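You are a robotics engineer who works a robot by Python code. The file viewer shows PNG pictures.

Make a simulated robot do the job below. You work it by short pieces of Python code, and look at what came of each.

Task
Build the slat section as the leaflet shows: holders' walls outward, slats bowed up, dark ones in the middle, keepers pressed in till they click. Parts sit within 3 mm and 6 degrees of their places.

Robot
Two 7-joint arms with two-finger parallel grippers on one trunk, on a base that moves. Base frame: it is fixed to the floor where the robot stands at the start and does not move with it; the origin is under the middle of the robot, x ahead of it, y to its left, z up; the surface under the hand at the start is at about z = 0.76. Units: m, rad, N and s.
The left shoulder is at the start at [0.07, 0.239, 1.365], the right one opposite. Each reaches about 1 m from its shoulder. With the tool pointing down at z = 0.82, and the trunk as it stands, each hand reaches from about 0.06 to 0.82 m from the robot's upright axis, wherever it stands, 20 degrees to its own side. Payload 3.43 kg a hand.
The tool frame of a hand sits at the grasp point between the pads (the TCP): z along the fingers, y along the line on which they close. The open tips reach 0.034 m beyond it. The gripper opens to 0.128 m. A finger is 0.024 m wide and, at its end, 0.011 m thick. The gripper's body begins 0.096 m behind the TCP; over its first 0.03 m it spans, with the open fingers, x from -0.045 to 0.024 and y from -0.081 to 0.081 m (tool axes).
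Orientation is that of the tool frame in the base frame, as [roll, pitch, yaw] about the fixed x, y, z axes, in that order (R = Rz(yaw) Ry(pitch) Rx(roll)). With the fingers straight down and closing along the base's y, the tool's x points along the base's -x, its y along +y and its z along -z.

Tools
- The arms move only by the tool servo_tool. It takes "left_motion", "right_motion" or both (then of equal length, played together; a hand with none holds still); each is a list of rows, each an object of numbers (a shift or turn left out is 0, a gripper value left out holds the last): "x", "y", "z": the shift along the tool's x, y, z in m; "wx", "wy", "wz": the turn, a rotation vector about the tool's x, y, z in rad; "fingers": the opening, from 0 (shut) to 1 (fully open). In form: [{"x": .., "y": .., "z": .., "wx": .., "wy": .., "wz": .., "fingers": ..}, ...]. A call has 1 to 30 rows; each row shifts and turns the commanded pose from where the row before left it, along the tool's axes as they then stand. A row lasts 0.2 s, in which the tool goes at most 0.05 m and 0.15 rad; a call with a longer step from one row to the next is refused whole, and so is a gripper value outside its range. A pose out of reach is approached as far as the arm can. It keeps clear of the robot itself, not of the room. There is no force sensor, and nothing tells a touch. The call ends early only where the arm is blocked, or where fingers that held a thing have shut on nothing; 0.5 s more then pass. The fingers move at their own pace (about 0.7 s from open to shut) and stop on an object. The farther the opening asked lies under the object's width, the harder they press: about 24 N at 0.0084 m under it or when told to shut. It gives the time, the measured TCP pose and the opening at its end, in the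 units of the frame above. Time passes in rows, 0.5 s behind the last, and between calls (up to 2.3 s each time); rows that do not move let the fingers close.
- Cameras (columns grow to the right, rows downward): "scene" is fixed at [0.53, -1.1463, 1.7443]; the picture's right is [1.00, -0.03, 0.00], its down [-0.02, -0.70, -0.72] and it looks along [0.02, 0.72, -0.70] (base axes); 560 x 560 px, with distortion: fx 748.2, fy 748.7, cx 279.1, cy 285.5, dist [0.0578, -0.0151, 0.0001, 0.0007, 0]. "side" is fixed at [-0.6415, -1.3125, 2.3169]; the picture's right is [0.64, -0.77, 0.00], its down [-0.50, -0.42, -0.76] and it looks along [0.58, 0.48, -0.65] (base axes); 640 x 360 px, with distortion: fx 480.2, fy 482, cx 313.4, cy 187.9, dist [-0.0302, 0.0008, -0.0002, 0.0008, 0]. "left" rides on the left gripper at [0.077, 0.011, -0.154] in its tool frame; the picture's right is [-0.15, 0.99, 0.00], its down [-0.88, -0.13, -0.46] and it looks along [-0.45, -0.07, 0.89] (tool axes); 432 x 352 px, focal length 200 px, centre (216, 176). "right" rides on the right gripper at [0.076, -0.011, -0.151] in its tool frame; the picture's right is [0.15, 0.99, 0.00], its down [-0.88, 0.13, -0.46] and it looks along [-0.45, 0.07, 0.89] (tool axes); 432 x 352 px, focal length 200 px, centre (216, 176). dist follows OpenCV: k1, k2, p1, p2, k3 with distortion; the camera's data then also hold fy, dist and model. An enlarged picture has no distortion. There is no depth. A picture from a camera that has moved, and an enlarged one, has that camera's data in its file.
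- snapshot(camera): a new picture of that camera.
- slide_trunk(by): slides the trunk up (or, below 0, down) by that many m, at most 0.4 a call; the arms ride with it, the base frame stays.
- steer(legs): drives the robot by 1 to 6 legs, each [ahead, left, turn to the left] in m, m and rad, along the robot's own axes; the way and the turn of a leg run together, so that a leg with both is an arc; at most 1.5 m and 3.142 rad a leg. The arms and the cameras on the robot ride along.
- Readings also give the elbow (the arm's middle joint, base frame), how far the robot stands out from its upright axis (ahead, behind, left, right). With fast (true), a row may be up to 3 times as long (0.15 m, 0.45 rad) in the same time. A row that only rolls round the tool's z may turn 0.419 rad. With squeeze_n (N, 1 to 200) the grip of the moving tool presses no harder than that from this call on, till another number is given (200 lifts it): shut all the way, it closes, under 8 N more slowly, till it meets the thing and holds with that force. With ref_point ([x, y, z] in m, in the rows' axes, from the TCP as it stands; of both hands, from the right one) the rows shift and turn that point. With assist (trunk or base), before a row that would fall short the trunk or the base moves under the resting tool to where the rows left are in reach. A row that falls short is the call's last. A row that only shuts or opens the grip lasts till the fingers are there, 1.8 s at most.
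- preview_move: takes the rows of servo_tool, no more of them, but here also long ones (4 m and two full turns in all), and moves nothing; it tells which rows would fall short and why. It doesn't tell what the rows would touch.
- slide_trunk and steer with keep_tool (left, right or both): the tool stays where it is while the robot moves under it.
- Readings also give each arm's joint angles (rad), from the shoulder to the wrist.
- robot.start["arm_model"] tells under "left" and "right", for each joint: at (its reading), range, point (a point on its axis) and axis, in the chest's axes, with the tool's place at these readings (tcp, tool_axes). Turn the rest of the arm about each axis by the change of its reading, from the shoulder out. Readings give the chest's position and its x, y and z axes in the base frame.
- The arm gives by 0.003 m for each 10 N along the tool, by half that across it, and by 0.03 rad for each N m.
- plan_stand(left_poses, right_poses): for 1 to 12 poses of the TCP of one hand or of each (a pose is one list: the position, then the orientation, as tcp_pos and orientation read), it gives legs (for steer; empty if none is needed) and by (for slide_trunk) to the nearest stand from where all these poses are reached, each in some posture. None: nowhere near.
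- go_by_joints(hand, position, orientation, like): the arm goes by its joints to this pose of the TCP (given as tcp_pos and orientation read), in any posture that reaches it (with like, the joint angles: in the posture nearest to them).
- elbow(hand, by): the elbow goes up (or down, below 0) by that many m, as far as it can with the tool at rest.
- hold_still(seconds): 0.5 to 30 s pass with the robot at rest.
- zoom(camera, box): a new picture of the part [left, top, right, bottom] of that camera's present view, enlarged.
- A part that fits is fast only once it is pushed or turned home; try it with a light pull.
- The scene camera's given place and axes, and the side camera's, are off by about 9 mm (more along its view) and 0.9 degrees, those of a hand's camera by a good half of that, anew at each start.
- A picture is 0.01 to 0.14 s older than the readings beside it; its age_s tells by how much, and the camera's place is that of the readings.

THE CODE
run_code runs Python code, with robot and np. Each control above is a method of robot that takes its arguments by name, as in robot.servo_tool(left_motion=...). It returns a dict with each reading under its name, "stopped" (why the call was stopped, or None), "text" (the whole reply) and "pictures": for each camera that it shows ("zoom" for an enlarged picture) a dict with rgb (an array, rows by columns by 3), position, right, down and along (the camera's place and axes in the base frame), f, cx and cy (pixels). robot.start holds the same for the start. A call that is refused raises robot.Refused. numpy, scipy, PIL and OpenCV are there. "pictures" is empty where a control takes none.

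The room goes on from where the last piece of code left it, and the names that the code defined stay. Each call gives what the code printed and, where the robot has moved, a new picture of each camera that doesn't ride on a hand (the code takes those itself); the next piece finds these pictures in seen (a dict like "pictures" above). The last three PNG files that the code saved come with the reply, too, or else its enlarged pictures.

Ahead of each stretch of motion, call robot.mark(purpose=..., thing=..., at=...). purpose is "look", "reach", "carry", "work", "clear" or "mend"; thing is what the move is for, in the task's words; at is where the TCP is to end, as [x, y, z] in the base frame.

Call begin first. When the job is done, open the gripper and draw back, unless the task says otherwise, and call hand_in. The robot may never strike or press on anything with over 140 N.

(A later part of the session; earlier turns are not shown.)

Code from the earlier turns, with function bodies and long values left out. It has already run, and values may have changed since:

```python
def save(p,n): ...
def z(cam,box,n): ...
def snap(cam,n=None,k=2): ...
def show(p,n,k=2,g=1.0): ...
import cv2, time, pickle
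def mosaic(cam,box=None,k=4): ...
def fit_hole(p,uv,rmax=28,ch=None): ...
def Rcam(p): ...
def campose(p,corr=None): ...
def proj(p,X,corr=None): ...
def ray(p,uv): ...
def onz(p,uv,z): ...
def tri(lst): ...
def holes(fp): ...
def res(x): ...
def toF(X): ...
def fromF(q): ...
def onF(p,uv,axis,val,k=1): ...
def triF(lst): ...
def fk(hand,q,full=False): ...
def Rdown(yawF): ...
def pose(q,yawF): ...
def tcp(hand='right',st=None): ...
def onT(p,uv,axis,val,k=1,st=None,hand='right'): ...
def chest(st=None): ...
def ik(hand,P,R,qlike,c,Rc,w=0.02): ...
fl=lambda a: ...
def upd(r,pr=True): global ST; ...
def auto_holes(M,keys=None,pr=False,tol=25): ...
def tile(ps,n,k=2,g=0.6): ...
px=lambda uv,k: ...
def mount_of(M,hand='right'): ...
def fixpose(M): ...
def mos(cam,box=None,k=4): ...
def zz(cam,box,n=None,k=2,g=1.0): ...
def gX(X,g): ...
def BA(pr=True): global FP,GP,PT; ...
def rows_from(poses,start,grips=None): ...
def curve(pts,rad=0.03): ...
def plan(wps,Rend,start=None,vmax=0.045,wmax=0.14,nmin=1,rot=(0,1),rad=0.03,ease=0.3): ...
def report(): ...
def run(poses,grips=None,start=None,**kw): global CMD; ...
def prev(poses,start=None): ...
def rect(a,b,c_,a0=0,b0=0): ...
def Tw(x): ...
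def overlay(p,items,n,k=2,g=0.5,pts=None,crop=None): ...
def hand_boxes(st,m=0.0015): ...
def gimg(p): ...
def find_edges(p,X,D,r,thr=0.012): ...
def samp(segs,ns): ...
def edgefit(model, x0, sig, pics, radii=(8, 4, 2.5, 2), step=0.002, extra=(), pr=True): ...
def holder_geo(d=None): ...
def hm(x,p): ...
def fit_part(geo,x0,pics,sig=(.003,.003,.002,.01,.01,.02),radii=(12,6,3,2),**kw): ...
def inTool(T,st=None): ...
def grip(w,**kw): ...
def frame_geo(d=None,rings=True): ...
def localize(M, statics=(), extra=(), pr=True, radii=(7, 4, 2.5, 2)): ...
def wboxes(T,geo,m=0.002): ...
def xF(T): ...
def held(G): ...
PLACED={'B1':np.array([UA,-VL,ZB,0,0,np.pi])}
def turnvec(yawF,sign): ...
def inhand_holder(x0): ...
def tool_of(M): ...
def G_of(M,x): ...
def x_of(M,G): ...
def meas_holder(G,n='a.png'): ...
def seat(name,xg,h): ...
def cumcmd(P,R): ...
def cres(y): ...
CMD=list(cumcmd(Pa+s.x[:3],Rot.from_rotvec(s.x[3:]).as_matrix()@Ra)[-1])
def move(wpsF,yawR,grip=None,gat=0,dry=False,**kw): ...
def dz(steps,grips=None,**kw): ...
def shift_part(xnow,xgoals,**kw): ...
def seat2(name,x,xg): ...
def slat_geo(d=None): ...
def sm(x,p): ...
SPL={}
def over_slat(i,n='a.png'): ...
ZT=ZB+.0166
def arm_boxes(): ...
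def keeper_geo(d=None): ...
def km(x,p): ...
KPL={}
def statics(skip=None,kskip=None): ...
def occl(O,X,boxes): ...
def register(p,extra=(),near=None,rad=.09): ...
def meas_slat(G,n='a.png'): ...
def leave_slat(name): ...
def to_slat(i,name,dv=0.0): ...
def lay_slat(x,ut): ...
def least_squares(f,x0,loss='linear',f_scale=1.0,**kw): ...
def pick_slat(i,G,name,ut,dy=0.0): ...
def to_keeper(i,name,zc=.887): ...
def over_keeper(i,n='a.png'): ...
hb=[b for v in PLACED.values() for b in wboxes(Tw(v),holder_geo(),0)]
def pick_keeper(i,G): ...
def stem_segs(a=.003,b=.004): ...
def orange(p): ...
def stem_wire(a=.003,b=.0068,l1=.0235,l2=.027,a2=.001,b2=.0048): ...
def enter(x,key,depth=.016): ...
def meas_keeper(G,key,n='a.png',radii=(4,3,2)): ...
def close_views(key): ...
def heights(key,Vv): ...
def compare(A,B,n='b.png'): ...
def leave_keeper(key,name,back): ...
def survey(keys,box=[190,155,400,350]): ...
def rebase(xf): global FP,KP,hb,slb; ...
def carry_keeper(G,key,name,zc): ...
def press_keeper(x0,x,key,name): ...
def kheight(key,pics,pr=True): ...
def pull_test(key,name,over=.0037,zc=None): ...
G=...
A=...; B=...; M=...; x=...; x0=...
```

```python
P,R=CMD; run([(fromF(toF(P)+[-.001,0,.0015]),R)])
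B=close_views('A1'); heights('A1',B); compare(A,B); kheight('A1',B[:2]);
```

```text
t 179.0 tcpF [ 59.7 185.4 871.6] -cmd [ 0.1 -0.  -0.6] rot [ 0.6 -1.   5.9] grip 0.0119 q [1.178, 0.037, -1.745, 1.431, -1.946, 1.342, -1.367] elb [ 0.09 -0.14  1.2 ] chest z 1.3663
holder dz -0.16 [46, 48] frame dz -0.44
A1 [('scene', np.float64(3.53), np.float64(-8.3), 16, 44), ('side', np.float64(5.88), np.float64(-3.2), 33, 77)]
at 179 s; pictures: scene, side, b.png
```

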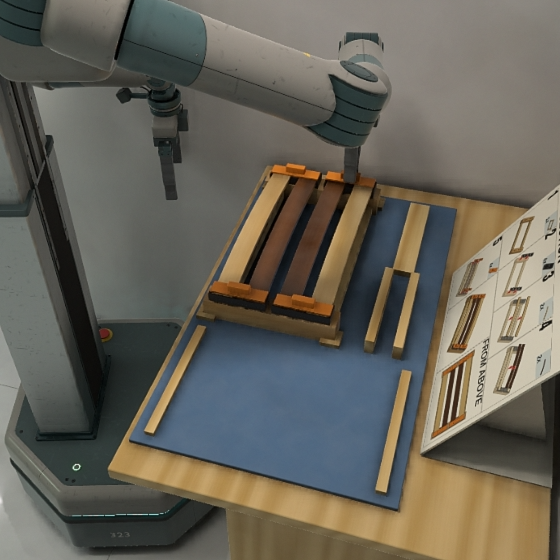

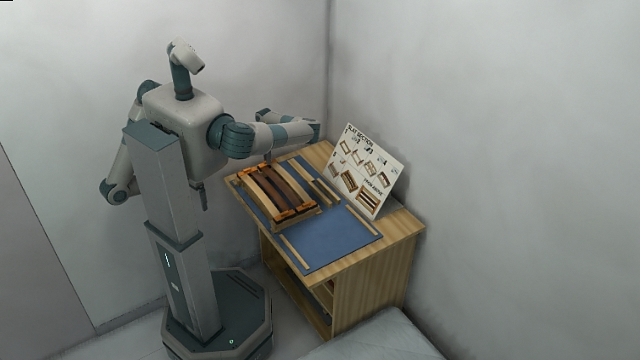

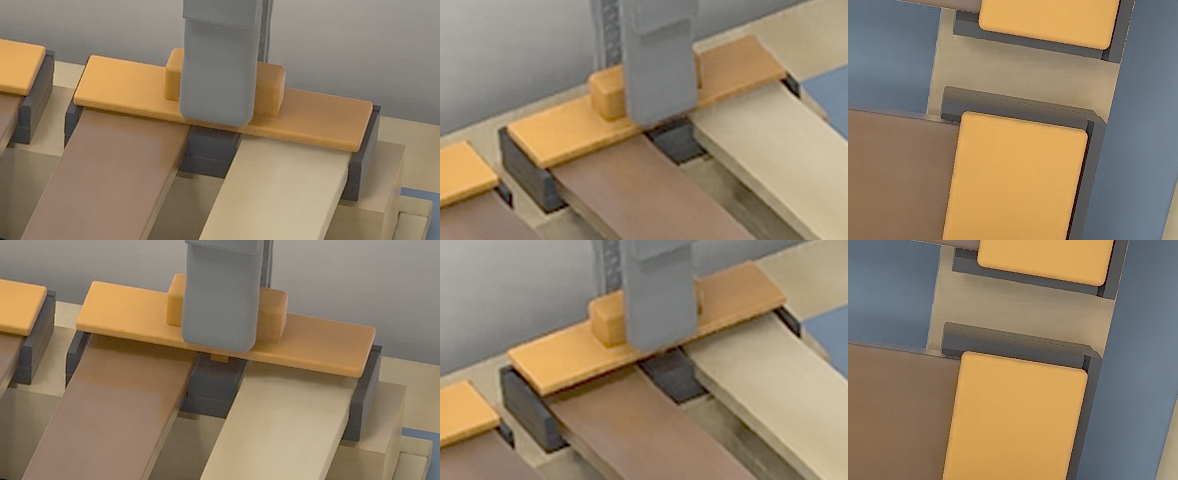

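```python
A_first=A
h=PLACED['A1']
robot.mark(purpose='mend',thing='fourth keeper, freed by the pull: lift it clear',at=fl(CMD[0]+[0,0,.026]))
dz([.004,.009,.009,.004])
out,Ms,Md=survey(['A0','A1','B0','B1'])
x0,x,M,V=meas_keeper(G,'A1')
```

```text
t 180.2 tcpF [ 58.9 185.5 898.2] -cmd [-0.7  0.1 -0. ] rot [ 0.6 -1.   5.9] grip 0.0119 q [1.213, 0.047, -1.726, 1.478, -1.92, 1.375, -1.346] elb [ 0.1  -0.14  1.21] chest z 1.3663
n [287] med px 0.21
frame [  0.71  -0.2  809.05  -0.     0.    -2.42]
n [42] med px 0.18
A0 [-56.48 184.5  809.05   0.02  -0.14  -4.78]
n [99] med px 0.025
A1 [ 58.84 184.55 809.06  -0.01   0.02  -2.5 ]
n [75] med px 0.02
B0 [ -57.52 -184.87  809.06    0.03   -0.07 3138.79]
n [68] med px 0.09
B1 [  57.71 -184.83  809.05    0.01   -0.37 3134.6 ]
loc n 764 dtool F [-2.64 -0.18  0.52 -1.39 -1.77  1.58] med 0.28
by grip [ 56.27 185.21 860.29  -2.18  -5.35   2.22] to holder [-1.83  0.51 34.63]
reg [[2.12, 0.84], [1.23, 0.14]]
n [39, 77, 66] med px 0.36
fit [ 57.4  185.37 858.24   1.5   -2.38   1.84] to holder [-0.7   0.67 32.59]
at 180 s; pictures: scene, side, a.png
```

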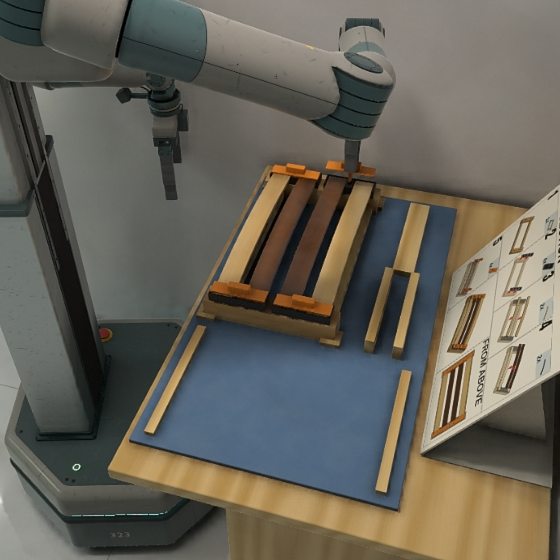

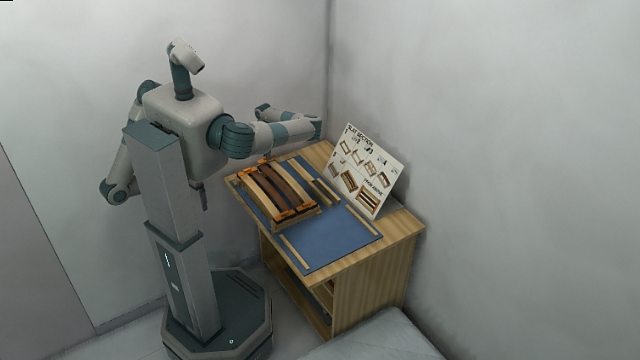

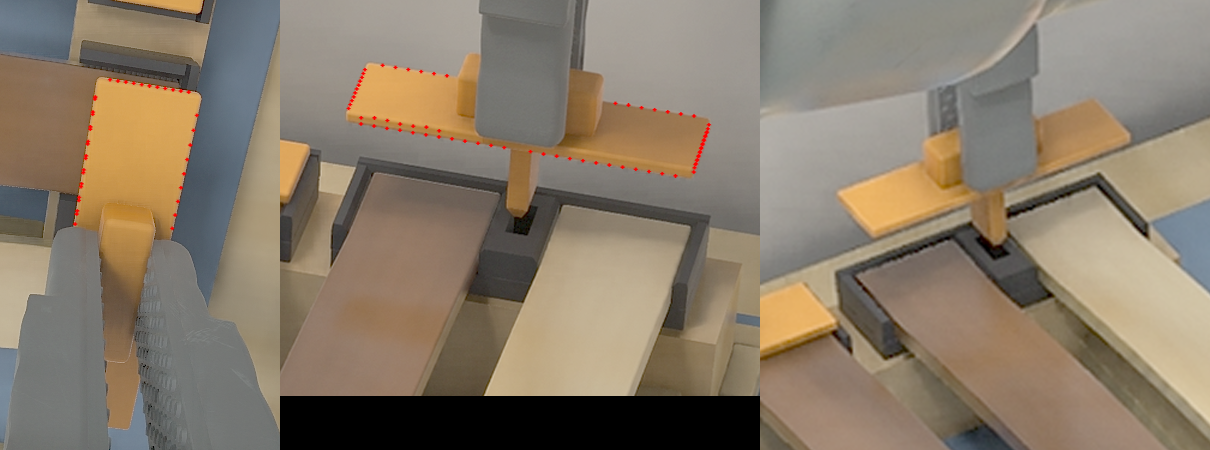

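```python
robot.mark(purpose='work',thing='fourth keeper, press in again till it clicks',at=fl(fromF([h[0],h[1],.8657])))
p0=toF(CMD[0]); move([p0+[.0001,-.0005,-.003],[p0[0]+.0001,p0[1]-.0005,.880]],CMD[1],nmin=5,rad=.001)
if tcp()[0][2]-CMD[0][2]<.003:
    dz([-.004,-.005,-.005,-.005,-.004,-.002])
    A=close_views('A1'); compare(A_first,A); kheight('A1',A[:2])
    def shift(pa,pb,box):
        a=cv2.cvtColor(np.asarray(pa['rgb']),cv2.COLOR_RGB2GRAY).astype(np.float32); b=cv2.cvtColor(np.asarray(pb['rgb']),cv2.COLOR_RGB2GRAY).astype(np.float32)
        t=a[box[1]:box[3],box[0]:box[2]]; Wm=np.array([[1,0,box[0]],[0,1,box[1]]],np.float32)
        _,Wm=cv2.findTransformECC(t,b,Wm,cv2.MOTION_TRANSLATION,(3,100,1e-6),None,3); return (Wm[:,2]-box[:2]).round(2)
    print('keeper handle shift px',shift(A_first[0],A[0],[318,222,350,262]),'beam',shift(A_first[0],A[0],[440,305,480,345]))
```

```text
t 181.5 tcpF [ 58.5 185.2 878.9] -cmd [-1.3  0.3 -1.1] rot [ 0.6 -1.   5.9] grip 0.0119 q [1.189, 0.04, -1.742, 1.449, -1.937, 1.351, -1.358] elb [ 0.1  -0.14  1.2 ] chest z 1.3663
t 183.0 tcpF [ 58.3 185.  865. ] -cmd [-1.4  0.1 10. ] rot [ 0.6 -1.   5.9] grip 0.0119 q [1.169, 0.031, -1.752, 1.407, -1.948, 1.33, -1.381] elb [ 0.09 -0.14  1.19] chest z 1.3654
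A1 [('scene', np.float64(1.16), np.float64(-4.6), 44, 78), ('side', np.float64(1.03), np.float64(-2.3), 33, 72)]
keeper handle shift px [1.34 0.47] beam [0.94 0.49]
at 183 s; pictures: scene, side, b.png
```

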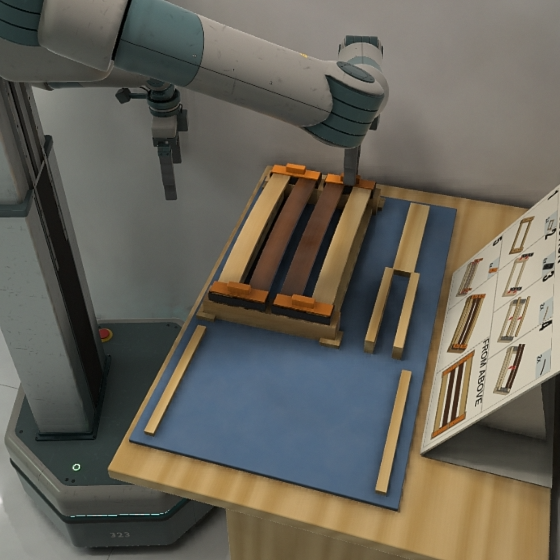

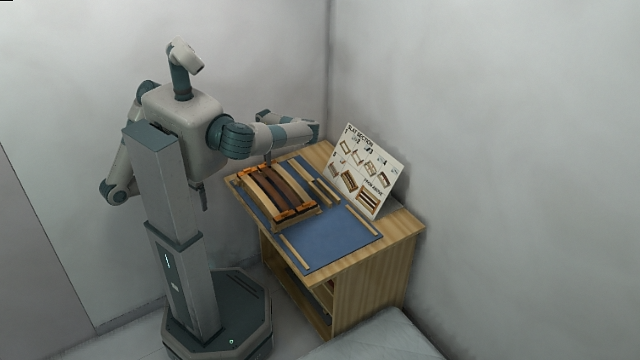

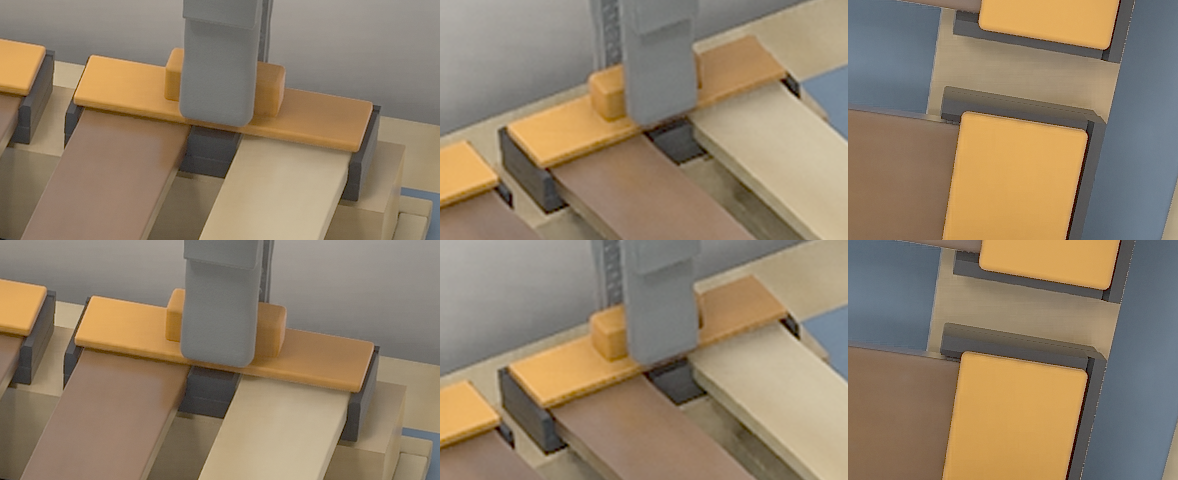

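```python
A,B=pull_test('A1','fourth keeper',over=.0032,zc=.8654)
print('keeper handle shift px',shift(A[0],B[0],[318,222,350,262]),'beam',shift(A[0],B[0],[440,305,480,345]))
```

```text
holder dz -0.1 [42, 33] frame dz -0.49
t 183.9 tcpF [ 58.3 184.9 865.1] -cmd [-1.4  0.  -3.5] rot [ 0.6 -1.   5.9] grip 0.0119 q [1.173, 0.035, -1.752, 1.422, -1.948, 1.332, -1.37] elb [ 0.09 -0.14  1.19] chest z 1.3653
holder dz -0.09 [41, 33] frame dz -0.49
A1 [('scene', np.float64(1.12), np.float64(-3.9), 44, 78), ('side', np.float64(1.05), np.float64(-1.9), 33, 72)]
keeper handle shift px [ 0.21 -0.07] beam [ 0.02 -0.02]
at 184 s; pictures: scene, side, b.png
```

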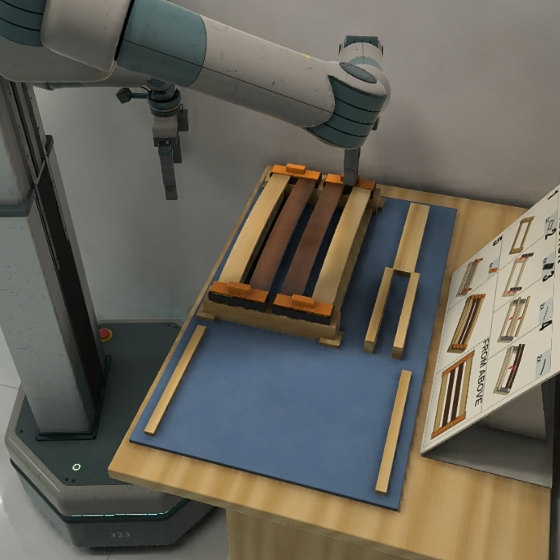

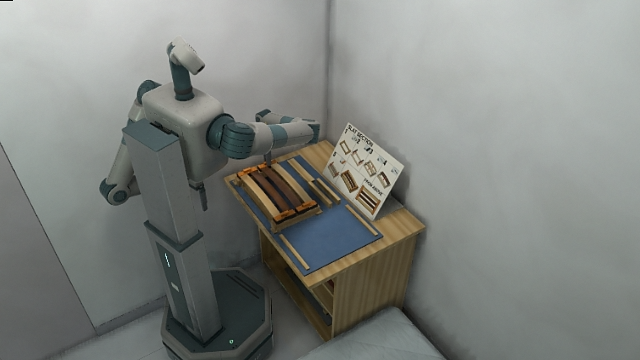

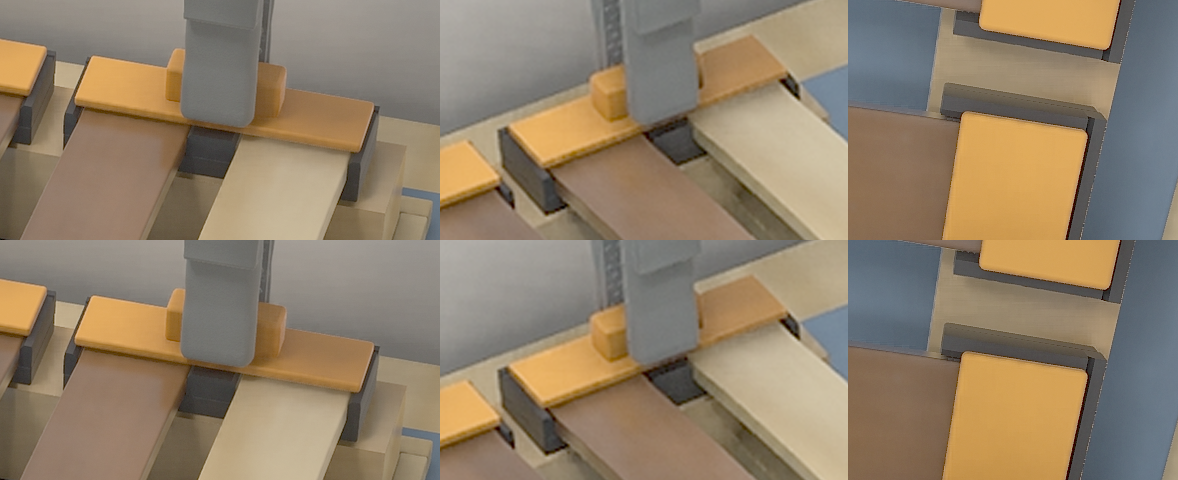

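```python
for i in range(2):
    dz([.0016])
    B=close_views('A1'); heights('A1',B); r=kheight('A1',B[:2])
    try:
        sk,sb=shift(A[0],B[0],[318,222,350,262]),shift(A[0],B[0],[440,305,480,345]); print('keeper',sk,'beam',sb)
    except Exception as e: print('moved a lot'); break
    if abs(sk[1])>1 or r[1][1]>2.5: break
compare(A,B)
```

```text
t 184.5 tcpF [ 58.8 184.6 866.8] -cmd [-0.9 -0.3 -3.4] rot [ 2.6 -0.   5.9] grip 0.0119 q [1.175, 0.038, -1.752, 1.431, -1.95, 1.332, -1.367] elb [ 0.09 -0.15  1.2 ] chest z 1.3657
holder dz 1.56 [46, 33] frame dz 1.19
A1 [('scene', np.float64(1.29), np.float64(1.2), 44, 76), ('side', np.float64(1.81), np.float64(4.0), 33, 63)]
keeper [ 0.38 -3.7 ] beam [ 0.37 -3.83]
at 185 s; pictures: scene, side, b.png
```

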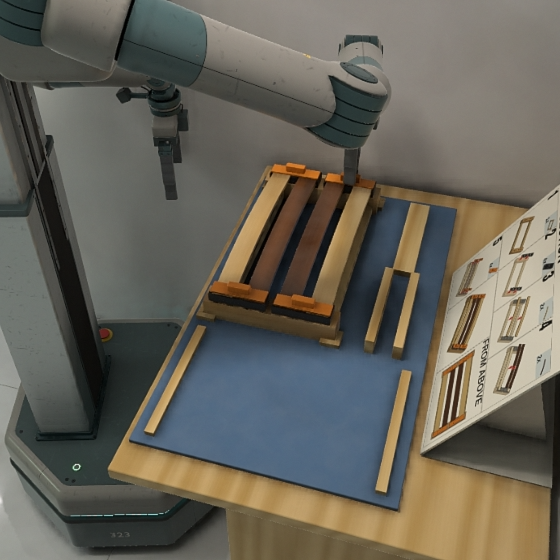

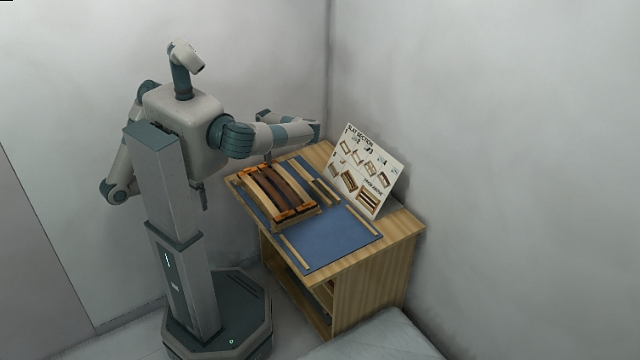

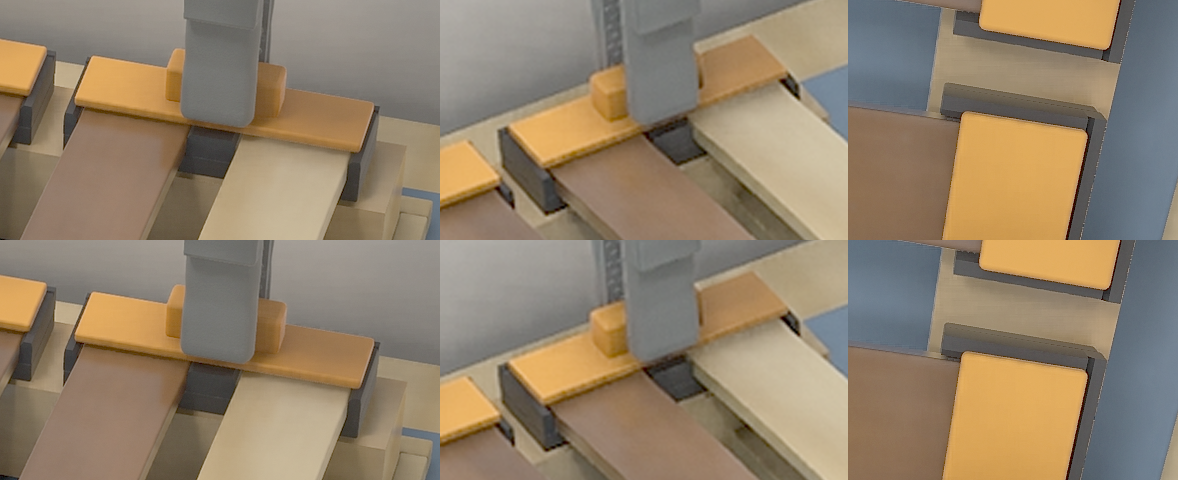

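```python
KPL['A1']=np.array([h[0],h[1],ZT,0,0,0])
endF=[.05,.09,1.0]
robot.mark(purpose='clear',thing='fourth keeper and the finished slat section',at=fl(fromF(endF)))
dz([-.0046]); grip(.024)
p0=toF(CMD[0]); move([p0+[0,0,.055],endF],CMD[1],grip=.128,gat=3,vmax=.035,rad=.02)
out,Ms,Md=survey(['A0','A1','B0','B1'],[185,145,400,355])
show(Ms,'a.png',1.1,.7); Mf=mos('right',[0,0,432,240],3); show(Mf,'b.png',.75,.7); show(Md,'c.png',1.2,.7)
ab=arm_boxes(); kb=[b for v in KPL.values() for b in wboxes(Tw(v),keeper_geo(),0.001)]
for k,v in SPL.items(): print(k,(fit_part(slat_geo(),v,[Ms,Md],sig=(.002,.0003,.002,.005,.005,.005),radii=(4,3,2),step=.005,extra=ab+kb+hb+[b for k2,v2 in SPL.items() if k2!=k for b in wboxes(Tw(v2),slat_geo(),0)],pr=False)*1000).round(1))
for k in KPL: kheight(k,[Ms,Md])
```

```text
t 185.2 tcpF [ 58.7 185.1 866. ] -cmd [-1.   0.2  0.4] rot [ 1.6 -0.   5.9] grip 0.0119 q [1.171, 0.035, -1.754, 1.421, -1.95, 1.33, -1.372] elb [ 0.09 -0.14  1.2 ] chest z 1.366
t 185.7 tcpF [ 60.6 183.7 864.4] -cmd [ 0.9 -1.2 -1.2] rot [ 0.6 -0.   5.9] grip 0.0242 q [1.171, 0.035, -1.754, 1.419, -1.95, 1.33, -1.372] elb [ 0.09 -0.14  1.2 ] chest z 1.3658
t 187.8 tcpF [  50.    90.6 1000.3] -cmd [-0.   0.6  0.3] rot [-1.6 -2.   4.9] grip 0.1277 q [1.351, 0.278, -1.667, 1.901, -1.827, 1.496, -1.197] elb [ 0.14 -0.23  1.27] chest z 1.3659
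n [286] med px 0.145
frame [  0.68  -0.55 809.05  -0.     0.    -2.66]
n [42] med px 0.12
A0 [-56.43 184.39 809.05   0.02  -0.16  -4.29]
n [45] med px 0.265
A1 [ 58.64 184.09 809.05   0.    -0.44  -8.86]
n [81] med px 0.06
B0 [ -57.5  -184.97  809.05    0.19    0.17 3139.43]
n [90] med px 0.15
B1 [  57.75 -184.97  809.06    0.15   -0.45 3133.98]
L1 [   86.4    -0.    817.3    -0.    -10.  -1574.7]
L0 [  -84.7    -0.    816.8    -0.1    -3.7 -1574.6]
D1 [   30.1     0.3   817.      0.9     8.9 -1575.3]
D0 [  -28.7    -0.    817.2     0.1   -13.8 -1575.3]
B0 [('scene', np.float64(1.61), np.float64(0.2), 80, 73), ('side', np.float64(0.37), np.float64(20.4), 46, 88)]
B1 [('scene', np.float64(0.57), np.float64(0.8), 85, 84), ('side', np.float64(0.3), np.float64(0.7), 55, 88)]
A0 [('scene', np.float64(0.99), np.float64(2.4), 28, 51), ('side', np.float64(1.45), np.float64(-1.9), 41, 85)]
A1 [('scene', np.float64(1.15), np.float64(-0.8), 43, 77), ('side', np.float64(1.09), np.float64(-3.6), 26, 86)]
at 188 s; pictures: scene, side, a.png, b.png, c.png
```

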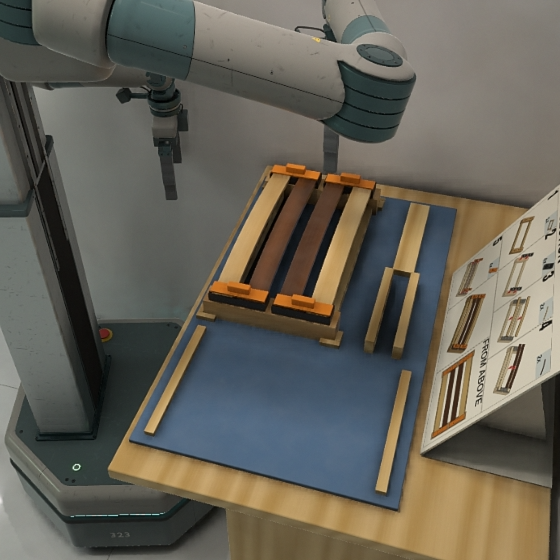

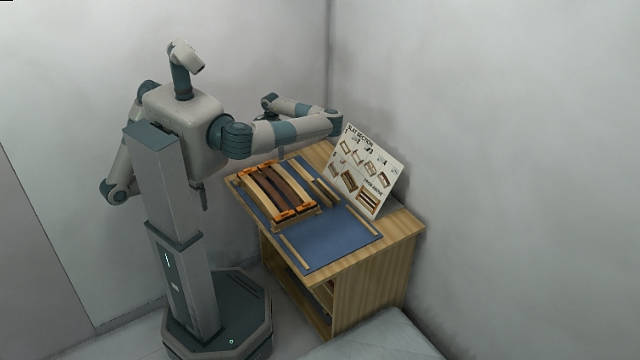

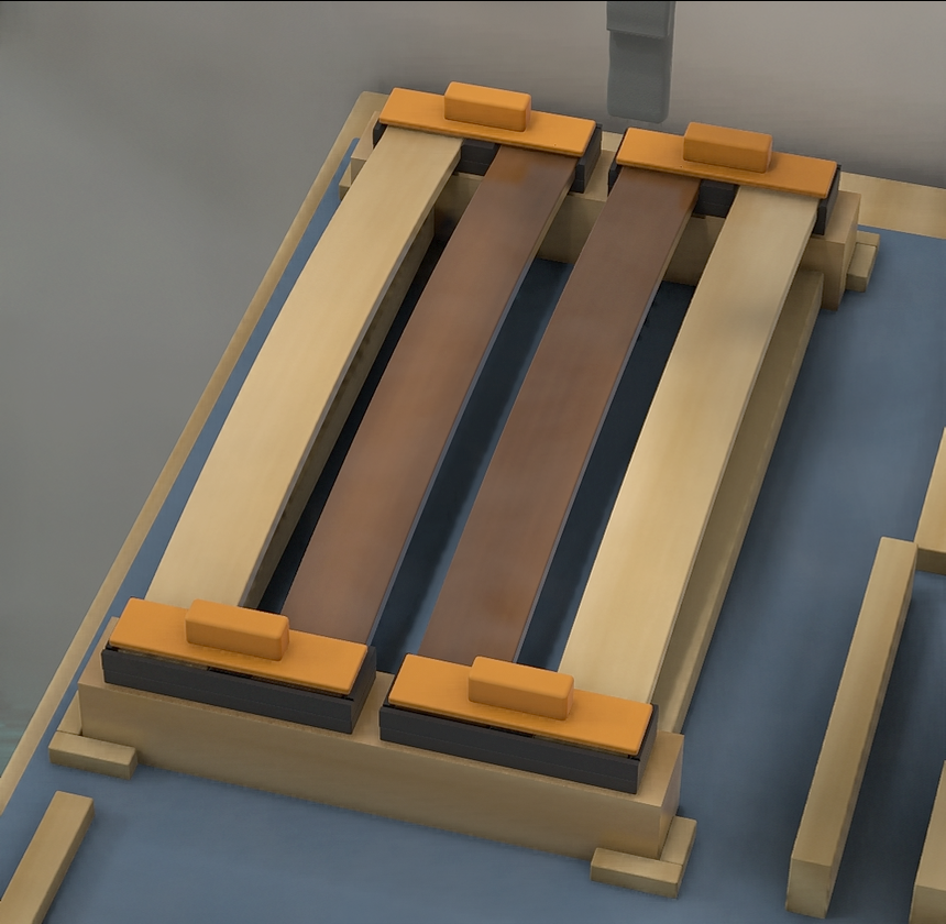

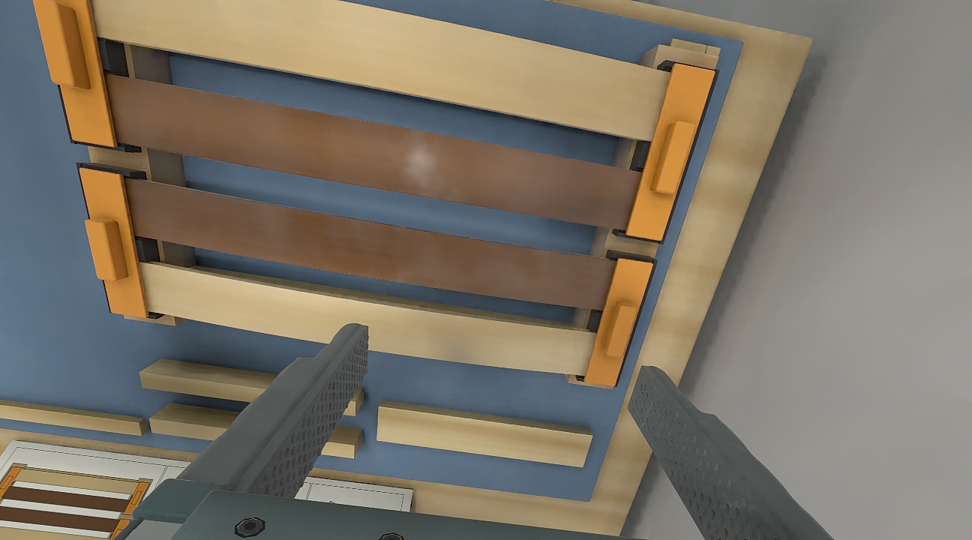

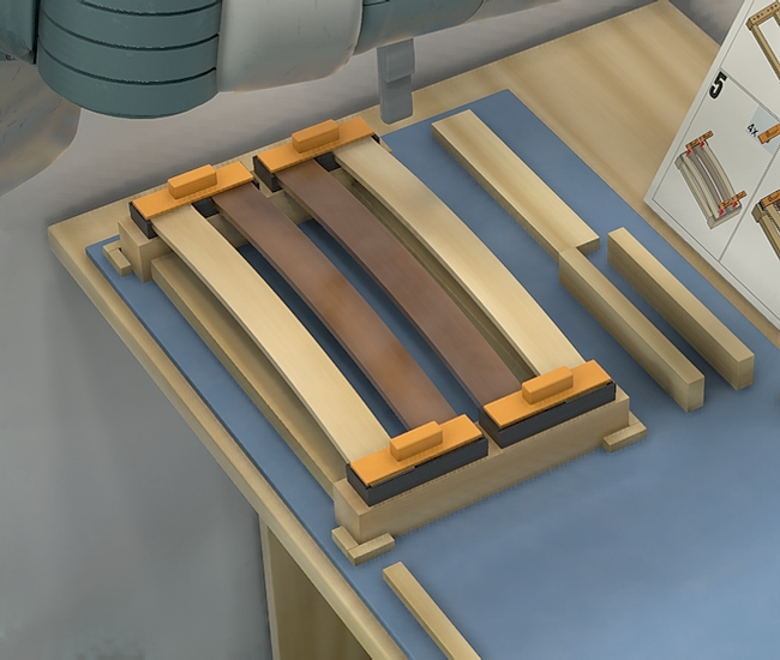

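Request:
hand_in()

```text
Handed in.
```

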